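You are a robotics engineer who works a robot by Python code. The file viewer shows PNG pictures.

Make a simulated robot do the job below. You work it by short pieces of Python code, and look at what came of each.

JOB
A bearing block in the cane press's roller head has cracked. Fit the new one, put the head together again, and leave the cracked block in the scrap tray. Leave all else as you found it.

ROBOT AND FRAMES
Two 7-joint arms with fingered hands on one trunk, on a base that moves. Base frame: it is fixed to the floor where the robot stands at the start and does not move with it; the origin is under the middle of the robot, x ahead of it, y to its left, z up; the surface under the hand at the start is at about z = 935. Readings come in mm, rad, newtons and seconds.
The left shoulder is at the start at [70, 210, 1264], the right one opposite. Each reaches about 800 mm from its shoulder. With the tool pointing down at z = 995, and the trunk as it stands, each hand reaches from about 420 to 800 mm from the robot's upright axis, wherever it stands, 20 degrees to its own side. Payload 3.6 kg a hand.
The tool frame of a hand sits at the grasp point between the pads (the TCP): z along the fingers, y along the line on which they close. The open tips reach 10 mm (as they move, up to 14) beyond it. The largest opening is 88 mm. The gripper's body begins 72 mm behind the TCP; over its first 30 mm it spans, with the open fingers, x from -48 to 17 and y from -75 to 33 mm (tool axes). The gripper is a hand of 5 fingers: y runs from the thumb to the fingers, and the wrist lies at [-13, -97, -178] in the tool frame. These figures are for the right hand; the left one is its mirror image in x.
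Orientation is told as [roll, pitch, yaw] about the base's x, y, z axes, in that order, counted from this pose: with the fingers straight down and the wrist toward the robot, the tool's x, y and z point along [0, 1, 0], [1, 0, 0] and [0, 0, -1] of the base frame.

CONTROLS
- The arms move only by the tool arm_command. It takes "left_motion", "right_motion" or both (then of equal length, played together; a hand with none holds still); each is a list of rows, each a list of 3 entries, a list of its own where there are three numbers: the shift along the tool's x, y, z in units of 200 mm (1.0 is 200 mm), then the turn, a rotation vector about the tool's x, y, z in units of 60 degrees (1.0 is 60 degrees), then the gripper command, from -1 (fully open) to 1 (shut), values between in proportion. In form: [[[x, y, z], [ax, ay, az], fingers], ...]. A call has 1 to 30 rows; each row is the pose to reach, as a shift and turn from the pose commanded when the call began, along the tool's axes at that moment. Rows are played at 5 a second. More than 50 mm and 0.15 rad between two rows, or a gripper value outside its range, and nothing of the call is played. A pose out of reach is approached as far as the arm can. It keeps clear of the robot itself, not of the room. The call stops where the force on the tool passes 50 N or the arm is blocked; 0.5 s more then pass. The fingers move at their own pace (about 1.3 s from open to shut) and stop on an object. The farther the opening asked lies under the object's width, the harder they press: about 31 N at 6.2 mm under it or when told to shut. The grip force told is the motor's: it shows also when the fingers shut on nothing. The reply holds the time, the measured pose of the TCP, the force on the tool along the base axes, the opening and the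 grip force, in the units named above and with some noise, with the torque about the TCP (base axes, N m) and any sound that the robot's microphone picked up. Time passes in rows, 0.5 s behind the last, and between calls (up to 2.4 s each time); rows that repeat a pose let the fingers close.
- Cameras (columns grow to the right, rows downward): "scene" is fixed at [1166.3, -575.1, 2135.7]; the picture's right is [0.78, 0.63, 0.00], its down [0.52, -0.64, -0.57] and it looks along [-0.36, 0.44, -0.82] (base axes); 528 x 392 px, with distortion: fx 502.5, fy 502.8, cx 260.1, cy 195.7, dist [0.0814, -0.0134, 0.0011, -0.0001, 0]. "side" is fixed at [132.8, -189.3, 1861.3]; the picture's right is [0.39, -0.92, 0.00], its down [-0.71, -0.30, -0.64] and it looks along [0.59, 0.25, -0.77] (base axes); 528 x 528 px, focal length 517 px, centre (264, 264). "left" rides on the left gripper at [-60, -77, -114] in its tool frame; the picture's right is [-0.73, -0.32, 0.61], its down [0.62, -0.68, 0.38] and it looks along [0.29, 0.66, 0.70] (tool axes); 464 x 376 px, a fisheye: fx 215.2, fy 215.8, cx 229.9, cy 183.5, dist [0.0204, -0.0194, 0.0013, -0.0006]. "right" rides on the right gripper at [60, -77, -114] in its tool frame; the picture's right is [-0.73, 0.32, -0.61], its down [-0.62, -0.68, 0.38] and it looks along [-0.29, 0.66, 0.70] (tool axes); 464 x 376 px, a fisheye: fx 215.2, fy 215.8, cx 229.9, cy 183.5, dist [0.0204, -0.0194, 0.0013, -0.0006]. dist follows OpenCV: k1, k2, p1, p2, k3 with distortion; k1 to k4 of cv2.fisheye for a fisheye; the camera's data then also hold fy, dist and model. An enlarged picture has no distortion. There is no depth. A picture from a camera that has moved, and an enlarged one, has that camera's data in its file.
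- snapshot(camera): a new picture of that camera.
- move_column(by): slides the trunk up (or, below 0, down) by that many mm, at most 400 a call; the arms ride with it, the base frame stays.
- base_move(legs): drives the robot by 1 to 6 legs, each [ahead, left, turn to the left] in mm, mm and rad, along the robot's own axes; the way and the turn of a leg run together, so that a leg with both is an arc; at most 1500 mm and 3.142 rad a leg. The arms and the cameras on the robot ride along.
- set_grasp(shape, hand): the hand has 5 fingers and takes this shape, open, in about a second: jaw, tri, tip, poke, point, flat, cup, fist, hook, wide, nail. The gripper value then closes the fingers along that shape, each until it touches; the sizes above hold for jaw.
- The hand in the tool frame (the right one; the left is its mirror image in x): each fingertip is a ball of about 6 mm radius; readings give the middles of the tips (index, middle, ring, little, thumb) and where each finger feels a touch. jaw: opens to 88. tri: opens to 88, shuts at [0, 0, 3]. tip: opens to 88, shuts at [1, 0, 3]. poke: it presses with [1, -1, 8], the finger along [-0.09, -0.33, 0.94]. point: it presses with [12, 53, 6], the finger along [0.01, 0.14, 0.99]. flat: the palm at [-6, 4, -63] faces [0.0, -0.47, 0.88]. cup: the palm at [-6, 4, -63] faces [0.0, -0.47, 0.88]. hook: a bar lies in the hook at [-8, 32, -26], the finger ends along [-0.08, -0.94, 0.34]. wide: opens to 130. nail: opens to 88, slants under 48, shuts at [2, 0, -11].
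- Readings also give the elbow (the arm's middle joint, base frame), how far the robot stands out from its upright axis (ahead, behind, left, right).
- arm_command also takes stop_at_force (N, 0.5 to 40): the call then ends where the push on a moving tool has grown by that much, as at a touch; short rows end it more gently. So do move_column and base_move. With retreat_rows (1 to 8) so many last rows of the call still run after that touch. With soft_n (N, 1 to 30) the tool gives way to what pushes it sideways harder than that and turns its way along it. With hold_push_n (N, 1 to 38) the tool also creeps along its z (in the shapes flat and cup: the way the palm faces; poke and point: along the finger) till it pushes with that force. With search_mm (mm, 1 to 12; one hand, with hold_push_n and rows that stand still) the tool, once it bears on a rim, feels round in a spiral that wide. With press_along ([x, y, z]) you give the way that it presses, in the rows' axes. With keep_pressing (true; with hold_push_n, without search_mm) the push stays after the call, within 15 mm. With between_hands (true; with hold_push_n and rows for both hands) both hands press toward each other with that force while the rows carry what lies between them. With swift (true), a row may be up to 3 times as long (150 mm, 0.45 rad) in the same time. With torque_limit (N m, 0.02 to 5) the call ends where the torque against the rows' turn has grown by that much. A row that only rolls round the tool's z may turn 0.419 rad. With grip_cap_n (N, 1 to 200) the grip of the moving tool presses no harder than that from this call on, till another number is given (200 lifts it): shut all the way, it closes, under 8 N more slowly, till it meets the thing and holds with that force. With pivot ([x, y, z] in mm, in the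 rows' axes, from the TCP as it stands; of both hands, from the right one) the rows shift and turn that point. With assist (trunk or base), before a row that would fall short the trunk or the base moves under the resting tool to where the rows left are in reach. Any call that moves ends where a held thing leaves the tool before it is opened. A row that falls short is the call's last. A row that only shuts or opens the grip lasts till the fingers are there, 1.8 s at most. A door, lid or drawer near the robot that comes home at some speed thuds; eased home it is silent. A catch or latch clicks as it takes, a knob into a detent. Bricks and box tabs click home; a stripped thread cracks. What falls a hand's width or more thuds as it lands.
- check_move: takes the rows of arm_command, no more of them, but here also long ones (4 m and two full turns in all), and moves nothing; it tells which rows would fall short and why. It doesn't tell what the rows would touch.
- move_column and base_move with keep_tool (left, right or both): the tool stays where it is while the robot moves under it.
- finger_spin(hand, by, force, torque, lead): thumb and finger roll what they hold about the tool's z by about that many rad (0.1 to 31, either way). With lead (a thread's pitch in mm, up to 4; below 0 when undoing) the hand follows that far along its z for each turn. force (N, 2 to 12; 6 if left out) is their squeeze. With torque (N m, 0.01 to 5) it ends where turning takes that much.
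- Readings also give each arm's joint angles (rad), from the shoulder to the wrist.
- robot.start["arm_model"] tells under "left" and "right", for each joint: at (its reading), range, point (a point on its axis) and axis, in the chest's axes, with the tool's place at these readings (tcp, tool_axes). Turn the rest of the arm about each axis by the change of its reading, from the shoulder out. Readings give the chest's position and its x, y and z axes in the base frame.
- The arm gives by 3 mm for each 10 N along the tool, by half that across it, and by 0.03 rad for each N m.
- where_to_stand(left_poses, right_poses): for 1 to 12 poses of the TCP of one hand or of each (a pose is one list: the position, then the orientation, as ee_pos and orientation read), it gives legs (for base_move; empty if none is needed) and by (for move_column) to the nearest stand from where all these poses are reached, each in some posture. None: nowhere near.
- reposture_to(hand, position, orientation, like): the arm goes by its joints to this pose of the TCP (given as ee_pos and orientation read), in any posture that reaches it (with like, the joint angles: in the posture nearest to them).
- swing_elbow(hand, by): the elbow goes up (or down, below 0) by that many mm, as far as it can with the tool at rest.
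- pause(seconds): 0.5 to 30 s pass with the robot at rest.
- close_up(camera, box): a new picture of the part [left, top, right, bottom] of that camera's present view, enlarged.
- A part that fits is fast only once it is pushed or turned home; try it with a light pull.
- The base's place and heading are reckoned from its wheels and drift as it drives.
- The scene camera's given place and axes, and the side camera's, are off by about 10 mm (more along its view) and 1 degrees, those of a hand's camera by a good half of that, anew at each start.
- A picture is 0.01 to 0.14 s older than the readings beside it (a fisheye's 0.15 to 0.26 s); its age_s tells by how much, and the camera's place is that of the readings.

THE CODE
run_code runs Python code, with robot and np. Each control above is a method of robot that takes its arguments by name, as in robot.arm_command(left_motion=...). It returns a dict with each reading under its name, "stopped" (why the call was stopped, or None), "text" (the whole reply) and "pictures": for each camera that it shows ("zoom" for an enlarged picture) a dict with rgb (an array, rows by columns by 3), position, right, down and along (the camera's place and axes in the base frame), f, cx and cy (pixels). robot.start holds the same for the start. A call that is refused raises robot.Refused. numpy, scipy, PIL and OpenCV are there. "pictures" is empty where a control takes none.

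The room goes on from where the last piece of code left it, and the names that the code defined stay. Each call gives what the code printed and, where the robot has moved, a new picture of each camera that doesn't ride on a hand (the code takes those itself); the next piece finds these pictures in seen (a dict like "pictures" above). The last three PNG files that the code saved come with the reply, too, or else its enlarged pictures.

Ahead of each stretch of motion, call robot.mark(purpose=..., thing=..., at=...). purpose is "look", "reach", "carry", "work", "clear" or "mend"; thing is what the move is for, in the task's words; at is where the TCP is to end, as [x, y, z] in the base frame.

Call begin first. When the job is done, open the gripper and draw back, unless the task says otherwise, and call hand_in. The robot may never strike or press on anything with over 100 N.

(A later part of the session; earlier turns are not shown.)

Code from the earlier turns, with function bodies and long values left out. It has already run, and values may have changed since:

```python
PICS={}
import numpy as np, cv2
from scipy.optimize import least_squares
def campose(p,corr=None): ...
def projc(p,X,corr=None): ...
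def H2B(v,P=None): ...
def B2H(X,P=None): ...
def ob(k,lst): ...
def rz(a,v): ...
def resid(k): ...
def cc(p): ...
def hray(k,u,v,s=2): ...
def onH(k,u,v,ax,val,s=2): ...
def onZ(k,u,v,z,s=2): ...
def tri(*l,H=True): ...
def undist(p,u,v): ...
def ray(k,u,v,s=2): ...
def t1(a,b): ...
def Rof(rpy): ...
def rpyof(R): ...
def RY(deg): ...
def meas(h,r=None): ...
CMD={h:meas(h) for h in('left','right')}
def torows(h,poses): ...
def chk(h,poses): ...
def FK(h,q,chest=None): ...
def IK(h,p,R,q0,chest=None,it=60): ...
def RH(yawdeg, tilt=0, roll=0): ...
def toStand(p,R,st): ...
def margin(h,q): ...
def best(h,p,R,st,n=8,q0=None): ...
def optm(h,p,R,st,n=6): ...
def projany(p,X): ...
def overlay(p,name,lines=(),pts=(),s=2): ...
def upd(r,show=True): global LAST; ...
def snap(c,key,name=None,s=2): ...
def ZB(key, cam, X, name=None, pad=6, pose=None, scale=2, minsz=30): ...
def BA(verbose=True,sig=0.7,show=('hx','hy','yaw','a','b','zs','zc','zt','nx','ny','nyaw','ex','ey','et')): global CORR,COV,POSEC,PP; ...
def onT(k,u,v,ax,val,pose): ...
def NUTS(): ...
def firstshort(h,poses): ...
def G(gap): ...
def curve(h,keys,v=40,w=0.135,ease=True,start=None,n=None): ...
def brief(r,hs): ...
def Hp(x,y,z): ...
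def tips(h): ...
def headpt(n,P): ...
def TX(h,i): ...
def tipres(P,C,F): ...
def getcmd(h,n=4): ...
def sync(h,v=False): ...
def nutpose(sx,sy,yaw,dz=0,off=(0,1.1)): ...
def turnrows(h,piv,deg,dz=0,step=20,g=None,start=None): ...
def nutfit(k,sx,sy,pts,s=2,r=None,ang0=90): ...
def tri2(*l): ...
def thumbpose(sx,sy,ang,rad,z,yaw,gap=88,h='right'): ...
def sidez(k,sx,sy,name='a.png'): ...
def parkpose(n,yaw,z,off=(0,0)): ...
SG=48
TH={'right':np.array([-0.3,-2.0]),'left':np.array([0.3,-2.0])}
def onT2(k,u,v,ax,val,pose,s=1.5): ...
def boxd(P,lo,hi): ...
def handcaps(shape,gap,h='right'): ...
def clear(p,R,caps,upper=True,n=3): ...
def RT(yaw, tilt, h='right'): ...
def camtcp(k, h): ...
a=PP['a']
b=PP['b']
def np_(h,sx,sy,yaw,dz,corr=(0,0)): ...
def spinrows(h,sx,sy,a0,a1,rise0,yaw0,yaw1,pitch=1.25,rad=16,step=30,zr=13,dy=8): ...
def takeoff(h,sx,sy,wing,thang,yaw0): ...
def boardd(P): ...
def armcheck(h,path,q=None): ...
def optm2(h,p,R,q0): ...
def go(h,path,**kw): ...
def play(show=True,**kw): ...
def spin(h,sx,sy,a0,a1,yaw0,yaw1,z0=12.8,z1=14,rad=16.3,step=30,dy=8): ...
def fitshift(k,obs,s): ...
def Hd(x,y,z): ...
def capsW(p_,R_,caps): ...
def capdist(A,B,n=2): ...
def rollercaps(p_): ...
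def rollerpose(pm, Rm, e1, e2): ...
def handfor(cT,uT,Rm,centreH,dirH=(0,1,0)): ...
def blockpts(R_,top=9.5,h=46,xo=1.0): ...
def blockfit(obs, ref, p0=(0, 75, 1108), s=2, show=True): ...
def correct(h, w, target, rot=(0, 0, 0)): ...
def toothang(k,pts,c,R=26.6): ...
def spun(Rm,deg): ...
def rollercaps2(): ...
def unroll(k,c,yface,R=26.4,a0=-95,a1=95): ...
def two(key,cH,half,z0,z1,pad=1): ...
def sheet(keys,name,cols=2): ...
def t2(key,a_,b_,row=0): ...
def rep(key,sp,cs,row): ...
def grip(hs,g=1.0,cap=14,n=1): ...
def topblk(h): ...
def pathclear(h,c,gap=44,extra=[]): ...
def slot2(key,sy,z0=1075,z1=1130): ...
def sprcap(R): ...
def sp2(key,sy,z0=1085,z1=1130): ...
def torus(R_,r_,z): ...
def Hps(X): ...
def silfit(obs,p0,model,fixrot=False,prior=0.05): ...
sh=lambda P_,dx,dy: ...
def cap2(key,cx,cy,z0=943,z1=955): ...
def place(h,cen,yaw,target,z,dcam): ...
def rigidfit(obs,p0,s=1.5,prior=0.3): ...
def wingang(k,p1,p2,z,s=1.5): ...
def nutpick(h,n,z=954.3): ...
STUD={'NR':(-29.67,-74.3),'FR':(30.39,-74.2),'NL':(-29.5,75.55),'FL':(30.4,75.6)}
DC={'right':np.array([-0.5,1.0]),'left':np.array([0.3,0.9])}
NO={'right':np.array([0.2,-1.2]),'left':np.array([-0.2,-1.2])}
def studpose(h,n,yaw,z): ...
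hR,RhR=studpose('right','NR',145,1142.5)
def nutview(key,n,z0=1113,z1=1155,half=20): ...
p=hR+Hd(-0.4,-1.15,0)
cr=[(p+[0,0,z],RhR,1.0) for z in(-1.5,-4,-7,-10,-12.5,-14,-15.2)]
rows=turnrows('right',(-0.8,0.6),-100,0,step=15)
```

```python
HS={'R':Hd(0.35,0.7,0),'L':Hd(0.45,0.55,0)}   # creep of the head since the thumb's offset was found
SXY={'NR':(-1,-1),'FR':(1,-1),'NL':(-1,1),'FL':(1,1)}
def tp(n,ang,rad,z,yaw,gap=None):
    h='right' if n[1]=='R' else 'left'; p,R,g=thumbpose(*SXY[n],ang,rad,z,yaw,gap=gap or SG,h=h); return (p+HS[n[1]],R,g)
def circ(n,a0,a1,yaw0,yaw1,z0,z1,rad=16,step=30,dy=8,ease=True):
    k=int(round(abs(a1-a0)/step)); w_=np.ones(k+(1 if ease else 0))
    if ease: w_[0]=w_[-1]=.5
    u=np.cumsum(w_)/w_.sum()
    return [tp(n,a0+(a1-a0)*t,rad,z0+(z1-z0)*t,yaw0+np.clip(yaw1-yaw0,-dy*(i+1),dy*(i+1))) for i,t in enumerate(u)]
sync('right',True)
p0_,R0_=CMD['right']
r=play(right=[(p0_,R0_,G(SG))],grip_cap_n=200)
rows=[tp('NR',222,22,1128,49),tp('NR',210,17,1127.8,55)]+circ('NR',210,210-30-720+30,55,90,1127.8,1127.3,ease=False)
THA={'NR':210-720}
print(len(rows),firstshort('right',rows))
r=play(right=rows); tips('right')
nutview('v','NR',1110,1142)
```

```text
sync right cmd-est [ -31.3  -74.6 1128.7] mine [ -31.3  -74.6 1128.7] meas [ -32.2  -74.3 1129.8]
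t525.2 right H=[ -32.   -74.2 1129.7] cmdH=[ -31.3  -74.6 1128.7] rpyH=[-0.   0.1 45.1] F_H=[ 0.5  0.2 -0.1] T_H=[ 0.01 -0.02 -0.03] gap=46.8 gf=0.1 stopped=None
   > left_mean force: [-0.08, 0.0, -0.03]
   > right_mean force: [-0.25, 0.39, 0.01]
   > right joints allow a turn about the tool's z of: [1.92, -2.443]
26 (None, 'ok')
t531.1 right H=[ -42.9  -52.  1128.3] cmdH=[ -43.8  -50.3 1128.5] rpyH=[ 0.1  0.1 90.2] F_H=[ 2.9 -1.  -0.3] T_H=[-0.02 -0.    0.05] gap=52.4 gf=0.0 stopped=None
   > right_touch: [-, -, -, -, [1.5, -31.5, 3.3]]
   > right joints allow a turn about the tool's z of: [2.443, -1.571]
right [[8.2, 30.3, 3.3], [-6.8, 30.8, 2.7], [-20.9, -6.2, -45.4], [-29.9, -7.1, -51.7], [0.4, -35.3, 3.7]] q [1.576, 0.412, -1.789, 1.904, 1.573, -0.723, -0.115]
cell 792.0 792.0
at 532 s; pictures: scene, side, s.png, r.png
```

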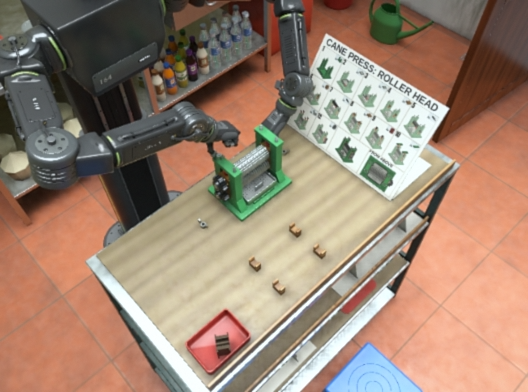

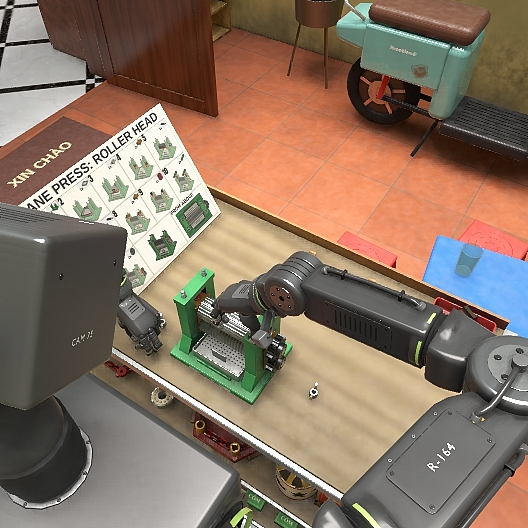

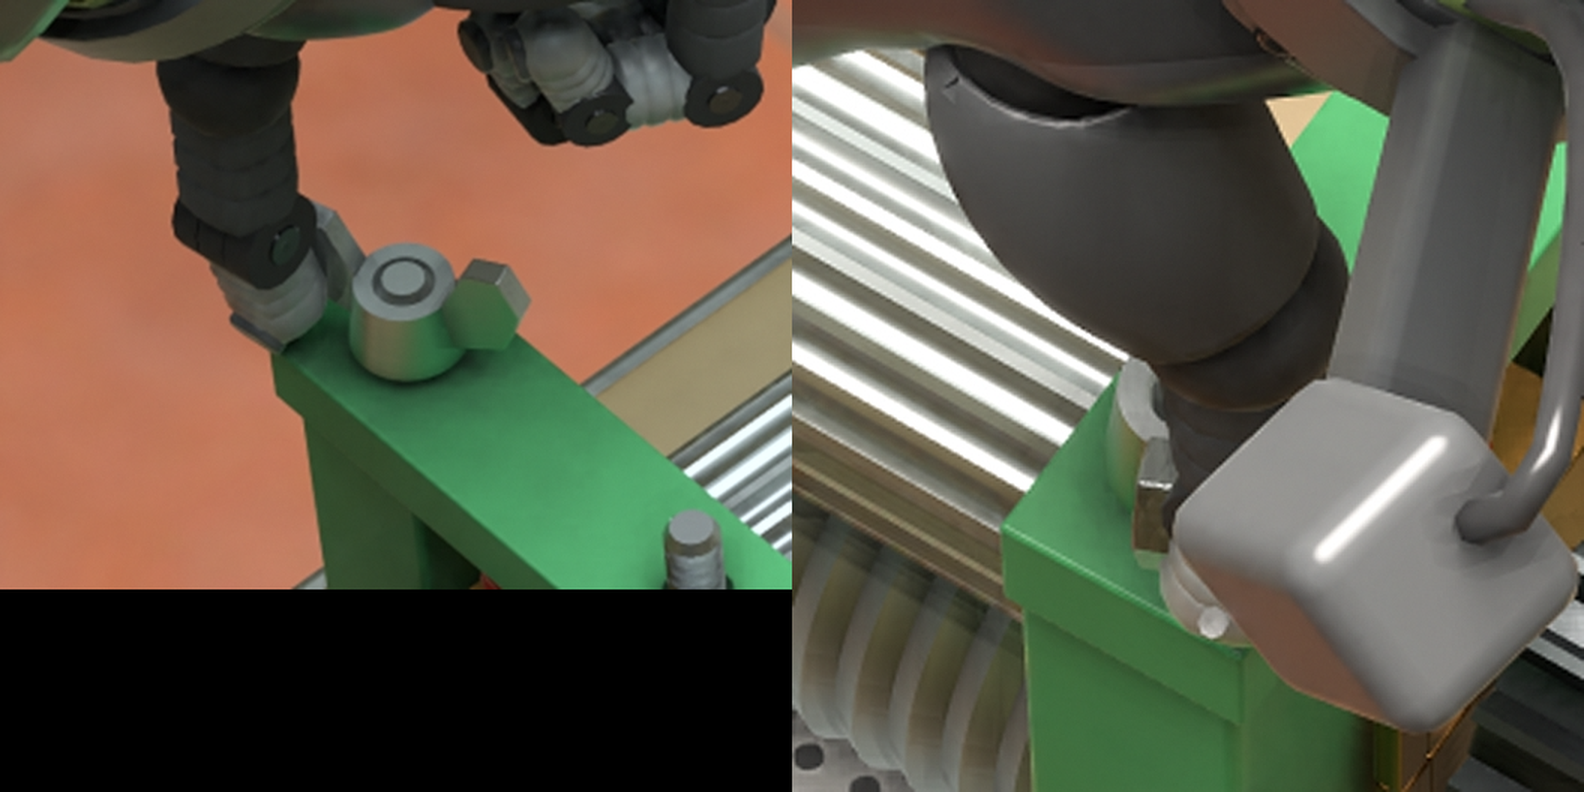

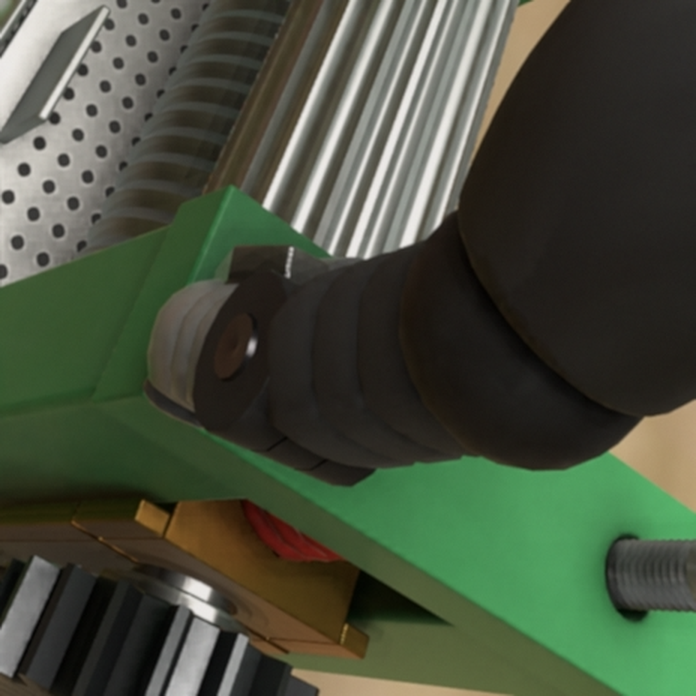

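```python
def ringz(k,n,u,v,s=1.5):
    f=lambda z: projany(PICS[k],Hp(*STUD[n],z[0]))[0]*s-[u,v]
    so=least_squares(f,[1128.]); return so.x[0].round(2),so.fun.round(1)
for c in ('scene','side'): snap(c,c)
ZB('w','scene',[Hp(-30+x,-74.3+y,z) for x in(-12,12) for y in(-12,12) for z in(1113,1137)],'a.png',pad=0,minsz=16)
print(ringz('v_sc','NR',403,281),ringz('v_sc','NR',403,274))
```

```text
(1126.97, array([ 0.8, -0.1])) (1128.43, array([-0.1,  0. ]))
at 532 s; pictures: a.png
```

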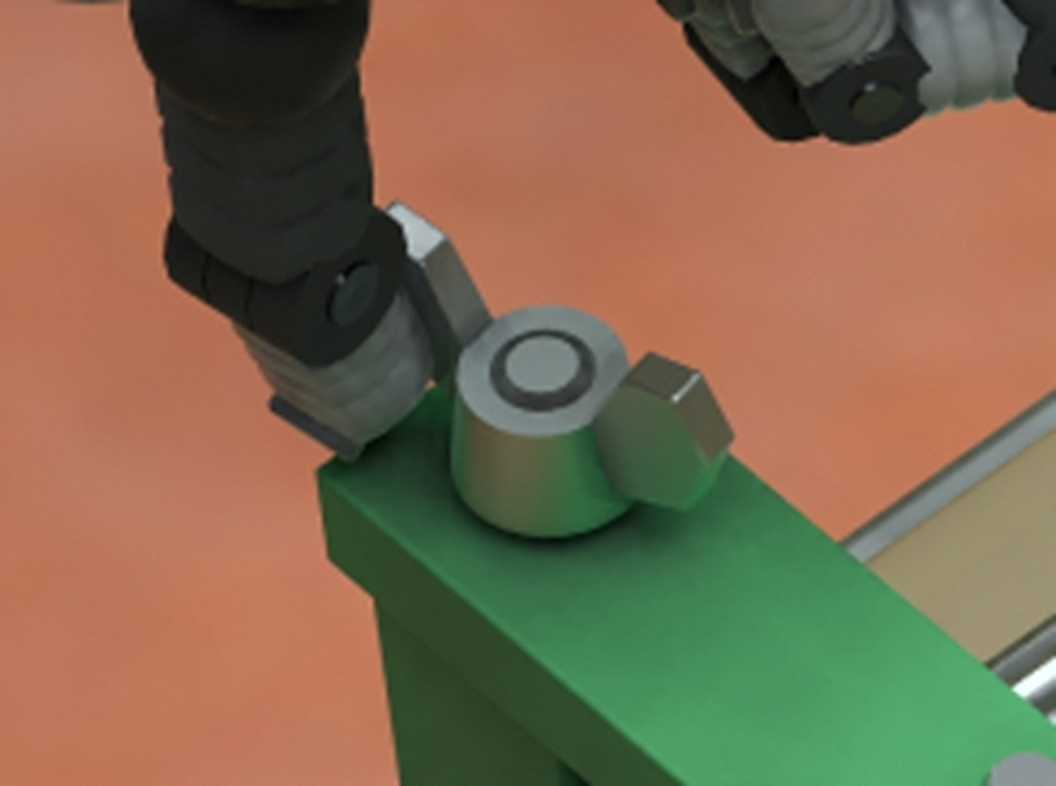

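```python
a0=THA['NR']
r=play(right=circ('NR',a0,a0-360,90,90,1127.3,1127,ease=False)); a0-=360
rows=circ('NR',a0,a0-450,90,90,1127,1126.5,ease=False)
if not r['stopped']: r=play(right=rows,stop_at_force=5)
tips('right')
def thumbang(n):
    h='right' if n[1]=='R' else 'left'; p,R=CMD[h]; t=B2H(p+R@np.array([TH[h][0],-(SG/2+6)+TH[h][1],1.2])-HS[n[1]])[:2]-np.array(SXY[n])*[a,b]
    return round(np.degrees(np.arctan2(t[1],t[0]))%360,1),round(np.hypot(*t),1)
print(thumbang('NR'))
nutview('v','NR',1110,1138,16)
```

```text
t534.8 right H=[ -45.3  -50.7 1129.3] cmdH=[ -43.8  -50.3 1128.2] rpyH=[ 0.2  0.1 90.2] F_H=[ 2.2 -2.1  0.2] T_H=[-0.03 -0.06  0.09] gap=50.3 gf=0.1 stopped=None
   > right_touch: [-, -, -, -, [2.7, -29.5, 1.7]]
   > right joints allow a turn about the tool's z of: [2.443, -1.571]
t539.6 right H=[ -39.1  -56.4 1129.8] cmdH=[ -39.   -55.2 1128.8] rpyH=[ 0.1  0.1 90.3] F_H=[ 4.  -1.6 -0.7] T_H=[ 0.04 -0.01  0.13] gap=49.3 gf=0.0 stopped=stopped in row 13 (right hand): the force on the tool changed by as much as was asked; the commanded pose now lies on the row's line, as far along as the tool got
   > right_touch: [-, -, -, -, [2.4, -28.6, 3.3]]
   > right joints allow a turn about the tool's z of: [2.618, -1.571]
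   > stopped in row 13 (right hand): the force on the tool changed by as much as was asked; the commanded pose now lies on the row's line, as far along as the tool got
right [[8.2, 30.3, 3.3], [-6.8, 30.8, 2.7], [-20.9, -6.2, -45.4], [-29.9, -7.1, -51.7], [0.6, -32.0, 3.2]] q [1.529, 0.431, -1.735, 1.897, 1.562, -0.771, -0.145]
(235.5, 15.7)
cell 792.0 792.0
at 540 s; pictures: scene, side, s.png, r.png
```

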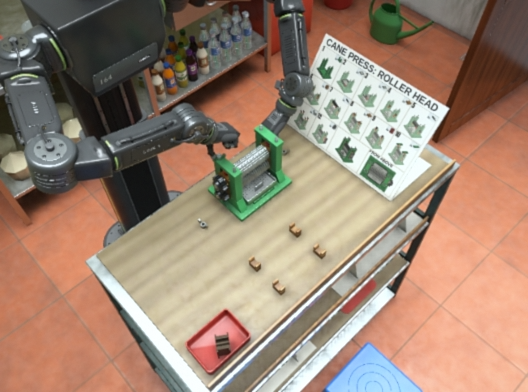

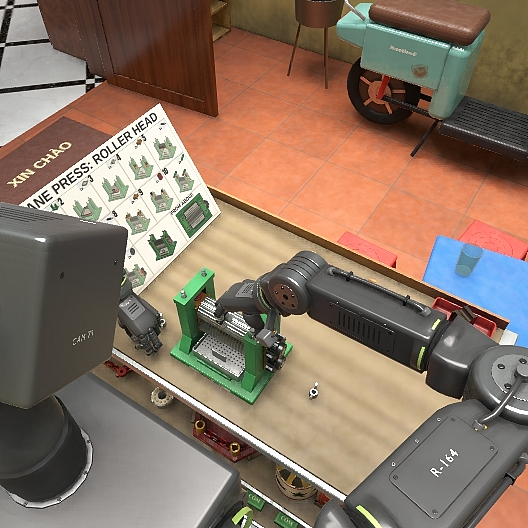

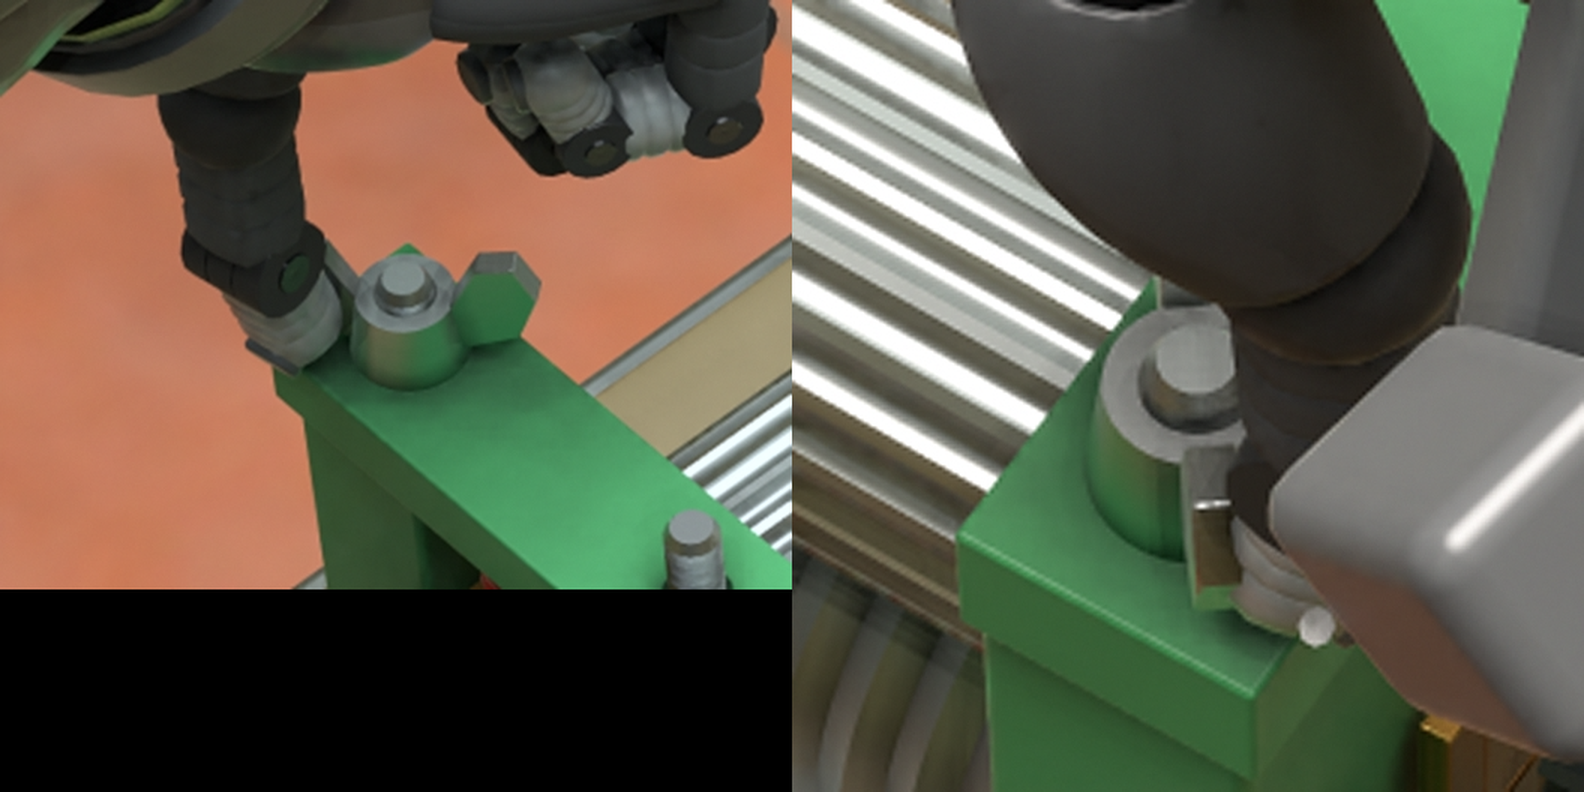

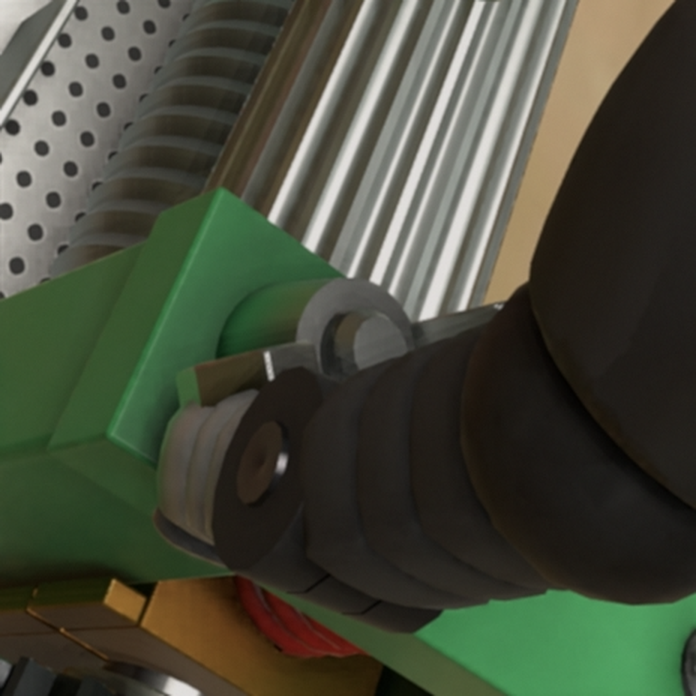

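```python
print(ringz('v_sc','NR',403,294),ringz('v_sc','NR',403,275))
wpt=onH('v_si',1210-792,476,'z',1133.2,1.5); print(wpt,np.degrees(np.arctan2(wpt[1]-STUD['NR'][1],wpt[0]-STUD['NR'][0]))%360)
DC['right']=np.array([0.4,0.5]); NO['right']=np.array([-0.6,0.6]); NO['left']=np.array([0.6,0.6])
def repinch(n,wing,yaw0,yaw=None,z=1125.8):
    h='right' if n[1]=='R' else 'left'
    if yaw is None:
        yaw=(wing+90+180)%360-180
        if abs(yaw-yaw0)>90: yaw+=180*np.sign(yaw0-yaw)
    p,R=studpose(h,n,yaw,z); ta=yaw+180; th0=thumbang(n)[0]; th0=ta+((th0-ta+180)%360-180)
    k=max(3,int(np.ceil(abs(yaw-yaw0)/8))); rows=[]
    for i in range(1,k):
        t=i/k; rows.append(tp(n,th0+(ta-th0)*t,16+8*min(1,t*1.6),1127+(z-1.2-1127)*t,yaw0+(yaw-yaw0)*t,gap=SG-(SG-36)*t))
    return rows+[(p,R,G(32))],yaw
rows,yw=repinch('NR',36,90); print(yw,len(rows),[B2H(p).round(1) for p,R,g in rows])
r=play(right=rows)
r=grip(['right'],1.0,18); tips('right')
nutview('v','NR',1110,1138,16)
```

```text
(1124.26, array([ 2.3, -0.3])) (1128.22, array([ 0., -0.]))
[ -40.17  -82.46 1133.2 ] 217.86833813772412
126 5 [array([ -40.3,  -61.2, 1127.7]), array([ -39.6,  -66.7, 1127.2]), array([ -37.2,  -71.5, 1126.8]), array([ -34.1,  -72.9, 1126.3]), array([ -30.2,  -75.6, 1125.8])]
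t541.2 right H=[ -30.6  -74.1 1125.5] cmdH=[ -30.2  -75.6 1125.8] rpyH=[ -0.1   0.  125.8] F_H=[0.5 0.2 0.4] T_H=[-0.02 -0.   -0.01] gap=32.0 gf=0.0 stopped=None
   > right joints allow a turn about the tool's z of: [3.316, -1.047]
t542.9 right H=[ -30.   -76.  1126.8] cmdH=[ -30.2  -75.6 1125.8] rpyH=[ -0.1   0.  125.8] F_H=[ 0.2 -1.5  0.7] T_H=[ 0.03  0.   -0.02] gap=6.3 gf=13.1 stopped=None
   > left_mean force: [-0.09, -0.09, 0.14]
   > right_mean force: [0.24, -0.39, 0.67]
   > right_touch: [[4.5, 7.1, 2.9], [-4.5, 7.6, 7.8], -, -, [0.3, -5.5, 3.2]]
   > right joints allow a turn about the tool's z of: [3.316, -1.047]
right [[6.4, 10.2, 3.5], [-8.3, 9.4, 3.6], [-20.0, -6.4, -50.4], [-30.0, -5.8, -55.0], [0.4, -10.1, 2.5]] q [1.431, 0.361, -1.602, 1.621, 1.995, -1.14, -1.079]
cell 792.0 792.0
at 543 s; pictures: scene, side, s.png, r.png
```

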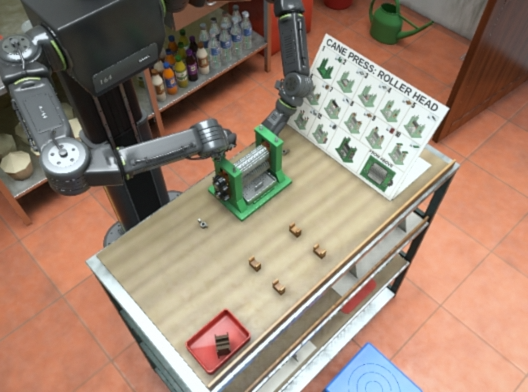

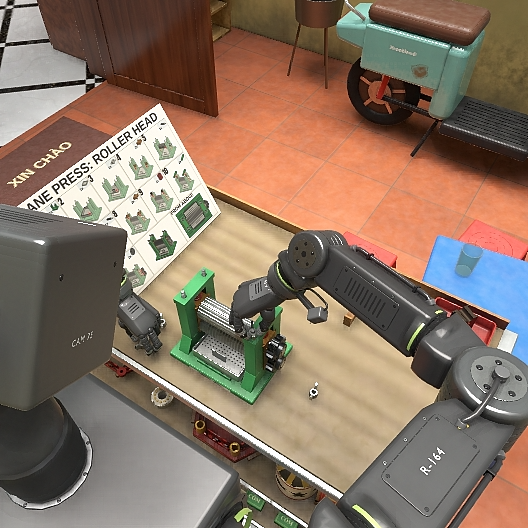

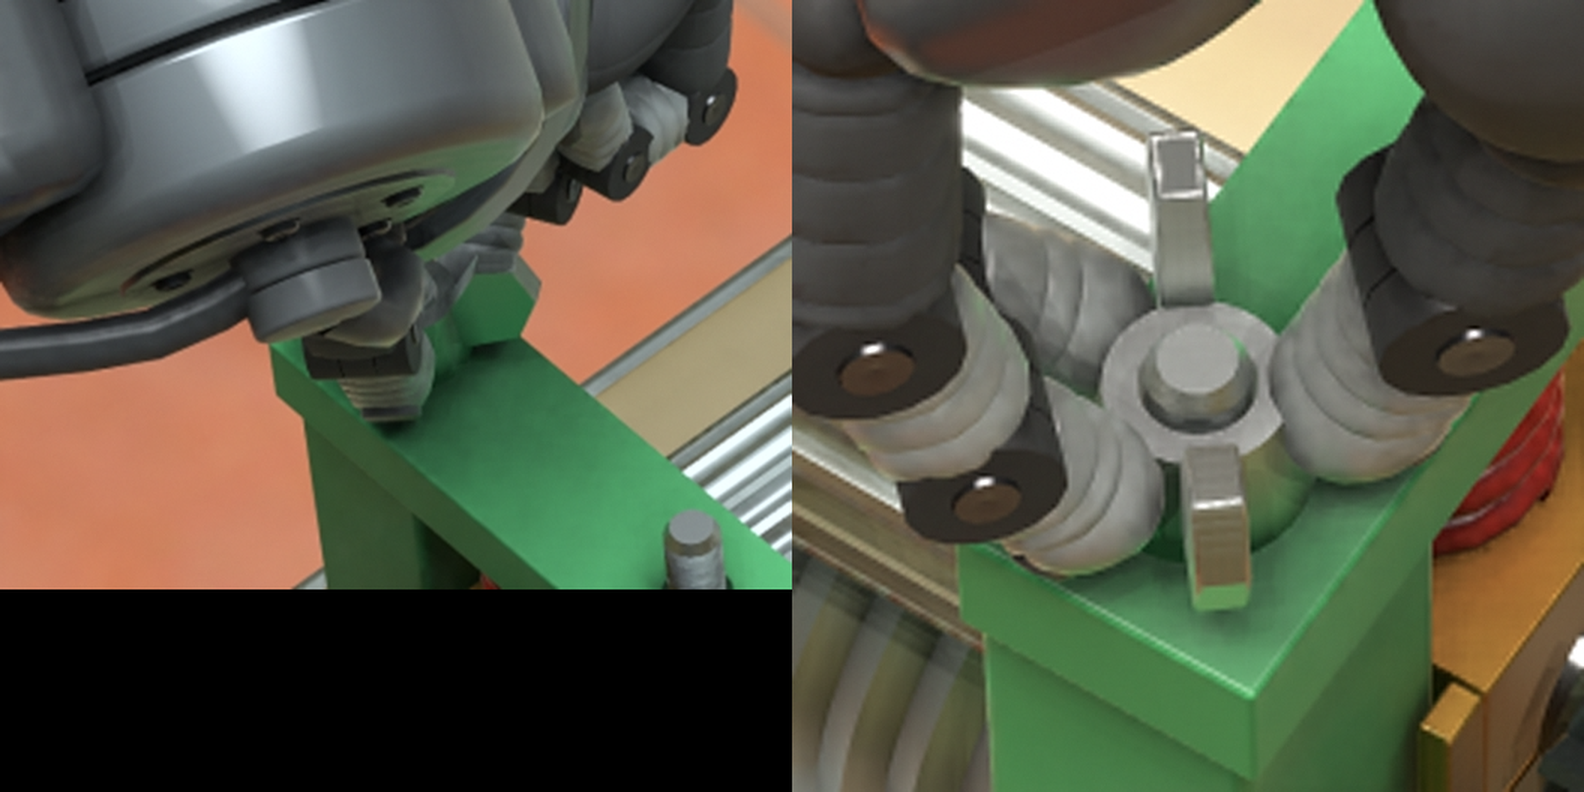

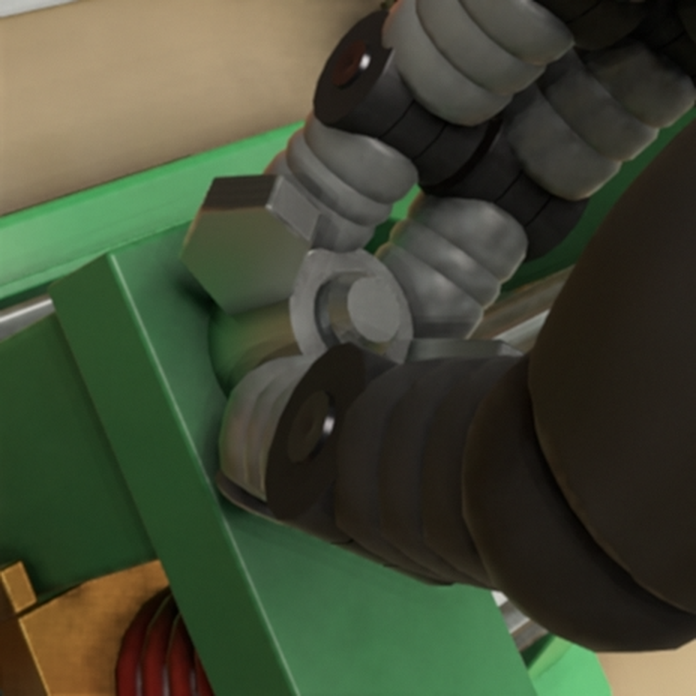

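```python
rows=turnrows('right',NO['right'],-60,0,step=7.5)
r=play(right=rows,torque_limit=0.25); tips('right')
nutview('v','NR',1110,1138,16)
```

```text
t545.4 right H=[ -29.5  -76.4 1126.8] cmdH=[ -30.9  -75.1 1125.8] rpyH=[-0.2  0.1 66.1] F_H=[ 1.2 -0.7  2.9] T_H=[ 0.01 -0.07  0.06] gap=5.4 gf=18.0 stopped=None
   > right_touch: [[6.0, 6.9, 3.1], [-4.4, 7.6, 7.0], -, -, [0.1, -6.1, 2.8]]
   > right joints allow a turn about the tool's z of: [2.269, -2.094]
right [[7.0, 8.7, 2.5], [-5.4, 10.2, 4.3], [-21.4, -3.7, -55.5], [-31.5, -4.6, -58.4], [0.4, -10.1, 2.5]] q [1.548, 0.496, -1.777, 2.046, 1.114, -0.812, 0.565]
cell 792.0 792.0
at 545 s; pictures: scene, side, s.png, r.png
```

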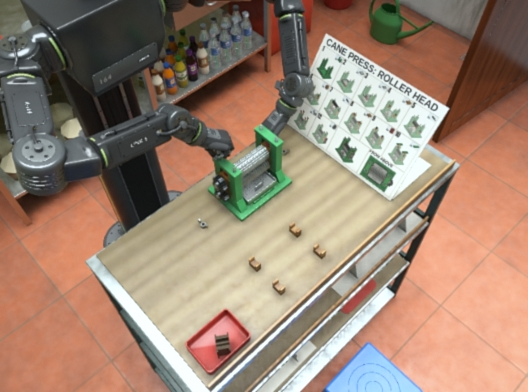

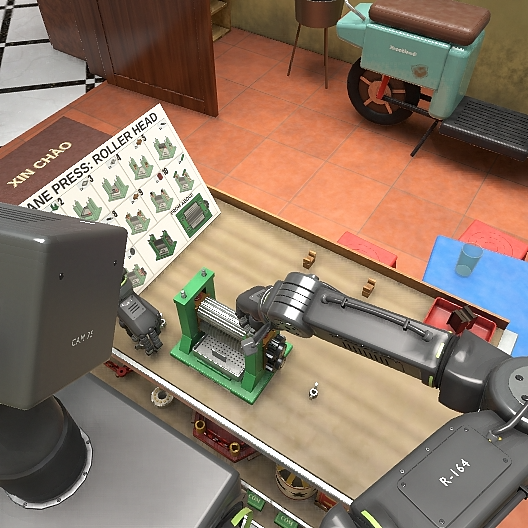

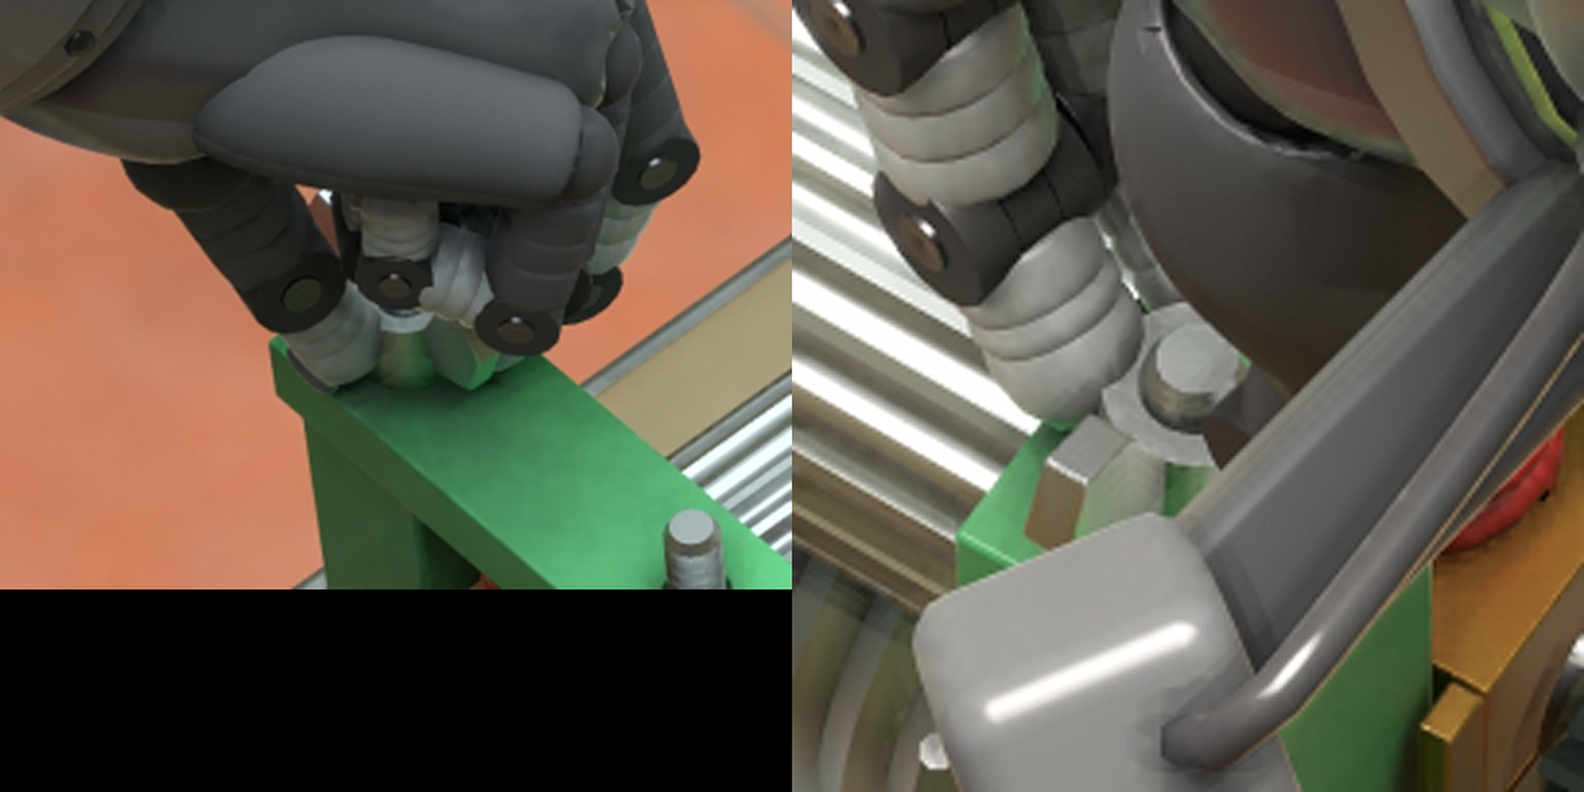

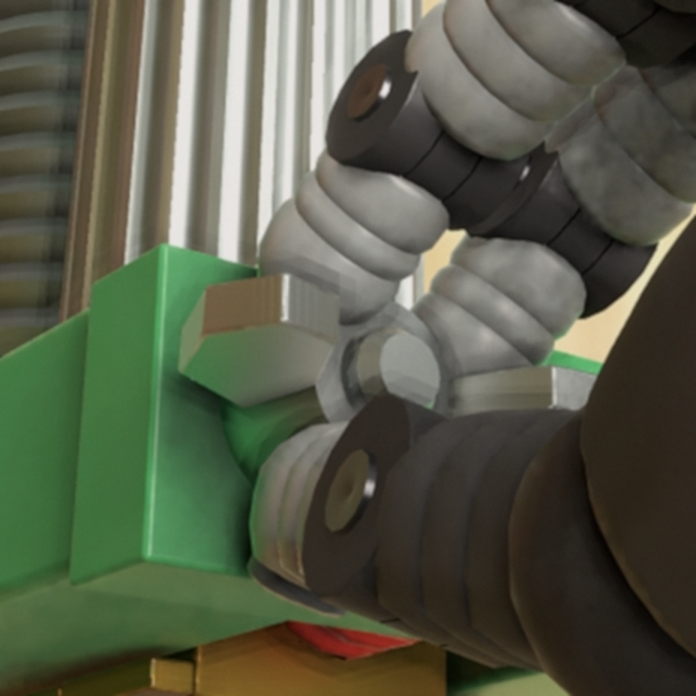

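```python
ks=list(PICS.keys()); print(len(ks)); print([(k,PICS[k]['cam'],round(PICS[k]['f'])) for k in ks[:70]])
```

```text
194
[('s1', 'side', 2184), ('s2', 'scene', 2252), ('s3', 'side', 1950), ('c1', 'scene', 4129), ('c2', 'scene', 4115), ('c3', 'scene', 2745), ('l1', 'left', 215), ('l2', 'left', 448), ('r1', 'right', 215), ('s4', 'side', 3034), ('c4', 'scene', 2911), ('r2', 'right', 947), ('scene', 'scene', 502), ('side', 'side', 517), ('cb', 'scene', 1524), ('ch', 'scene', 1982), ('ch2', 'scene', 2516), ('left0', 'left', 215), ('right0', 'right', 215), ('R1', 'right', 215), ('L1', 'left', 215), ('h1', 'scene', 2153), ('_tmp', 'right', 215), ('L1a', 'left', 777), ('L1b', 'left', 220), ('R1a', 'right', 494), ('R2', 'right', 215), ('R2a', 'right', 658), ('R2b', 'right', 231), ('R2c', 'right', 462), ('c5', 'scene', 5069), ('R3a', 'right', 776), ('c6', 'scene', 5346), ('R4a', 'right', 956), ('s5', 'side', 5689), ('R4', 'right', 215), ('L2a', 'left', 227), ('R4b', 'right', 445), ('s6', 'side', 5689), ('R5a', 'right', 689), ('s7', 'side', 5689), ('R6a', 'right', 712), ('c7', 'scene', 7056), ('R7a', 'right', 869), ('R8a', 'right', 1008), ('s8', 'side', 5689), ('s9', 'side', 5689), ('s10', 'side', 5689), ('R9a', 'right', 676), ('s11', 'side', 5689), ('R10a', 'right', 872), ('R11a', 'right', 971), ('s12', 'side', 5936), ('s13', 'side', 5936), ('R12a', 'right', 707), ('s14', 'side', 5936), ('R13a', 'right', 826), ('s15', 'side', 5936), ('s16', 'side', 4551), ('s17', 'side', 4551), ('s18', 'side', 3740), ('s19', 'side', 4016), ('c8', 'scene', 4820), ('s20', 'side', 4708), ('s21', 'side', 4708), ('s22', 'side', 6068), ('c9', 'scene', 6376), ('h2', 'scene', 3660), ('R14a', 'right', 568), ('R15a', 'right', 970)]
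at 545 s; pictures: none, as the robot has not moved
```

```python
sheet(['s4','s5','c5','s8'],'s.png')
```

```text
cell 792.0 792.0
at 545 s; pictures: s.png
```

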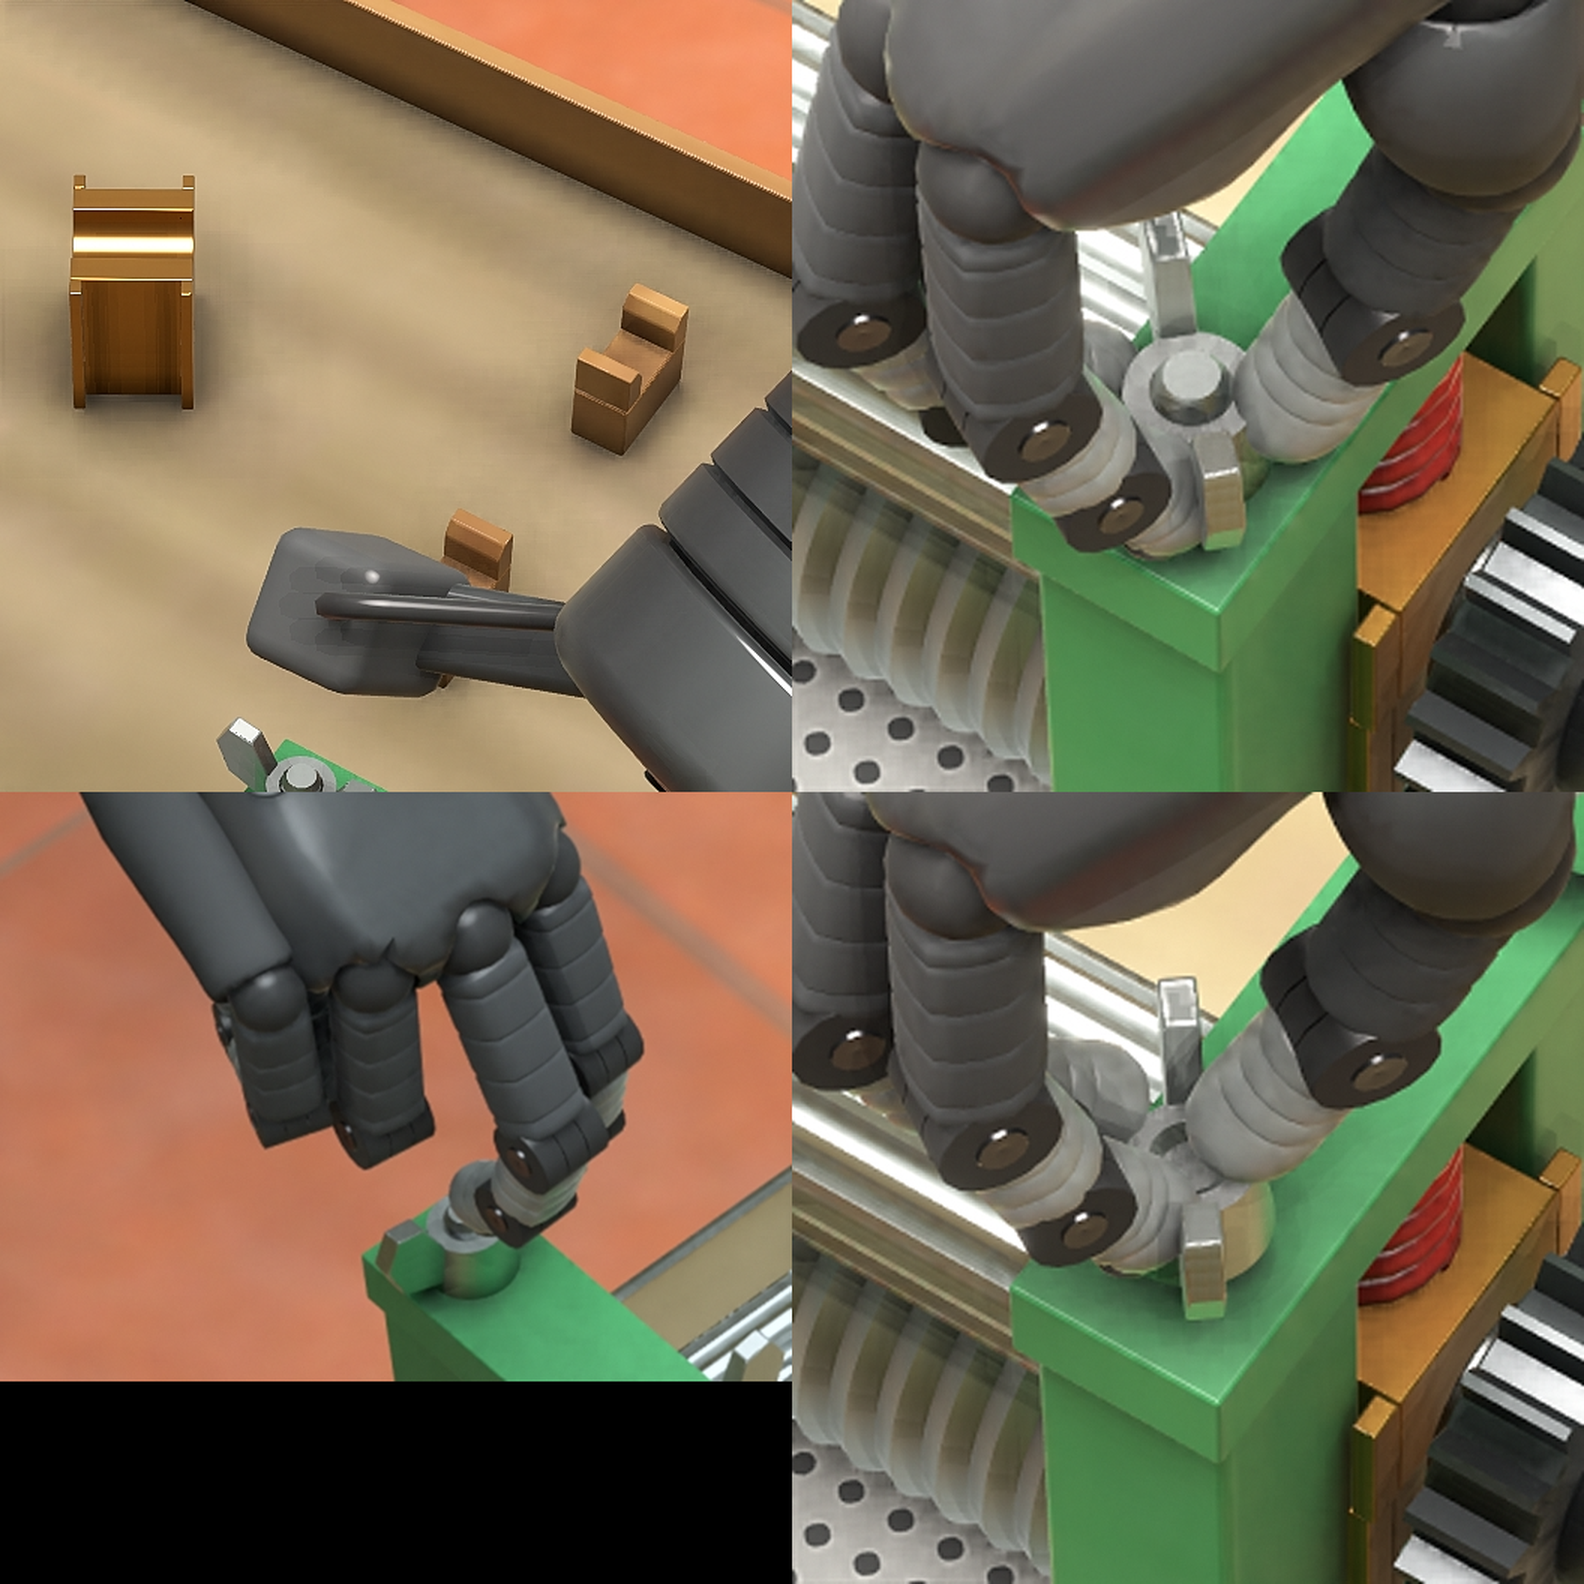

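```python
rows=turnrows('right',NO['right'],-125,0,step=8.5)
print(firstshort('right',rows),armcheck('right',rows))
r=play(right=rows,torque_limit=0.22); tips('right')
nutview('v','NR',1110,1138,16)
```

```text
(None, 'ok') board 354 cam 322 head 130 margin 0.06 err 0.001
t547.4 right H=[ -34.   -71.5 1126.9] cmdH=[ -33.   -71.8 1126.2] rpyH=[ 0.3 -0.2 21.6] F_H=[-2.9  2.6  0. ] T_H=[0.04 0.02 0.28] gap=6.6 gf=17.7 stopped=stopped in row 7 (right hand): the torque grew by the amount asked; the commanded pose is now the measured one
   > right_touch: [[2.2, 4.4, 3.0], [-9.9, 10.4, 4.0], -, -, [0.2, -6.7, 2.3]]
   > right joints allow a turn about the tool's z of: [1.571, -1.047]
   > stopped in row 7 (right hand): the torque grew by the amount asked; the commanded pose is now the measured one
right [[5.2, 4.7, 1.0], [-7.5, 11.8, 4.3], [-21.4, -3.7, -55.5], [-31.5, -4.6, -58.4], [-0.2, -8.0, 1.5]] q [1.536, 0.326, -1.791, 2.142, 0.75, -1.353, 1.587]
cell 792.0 792.0
at 547 s; pictures: scene, side, s.png, r.png
```

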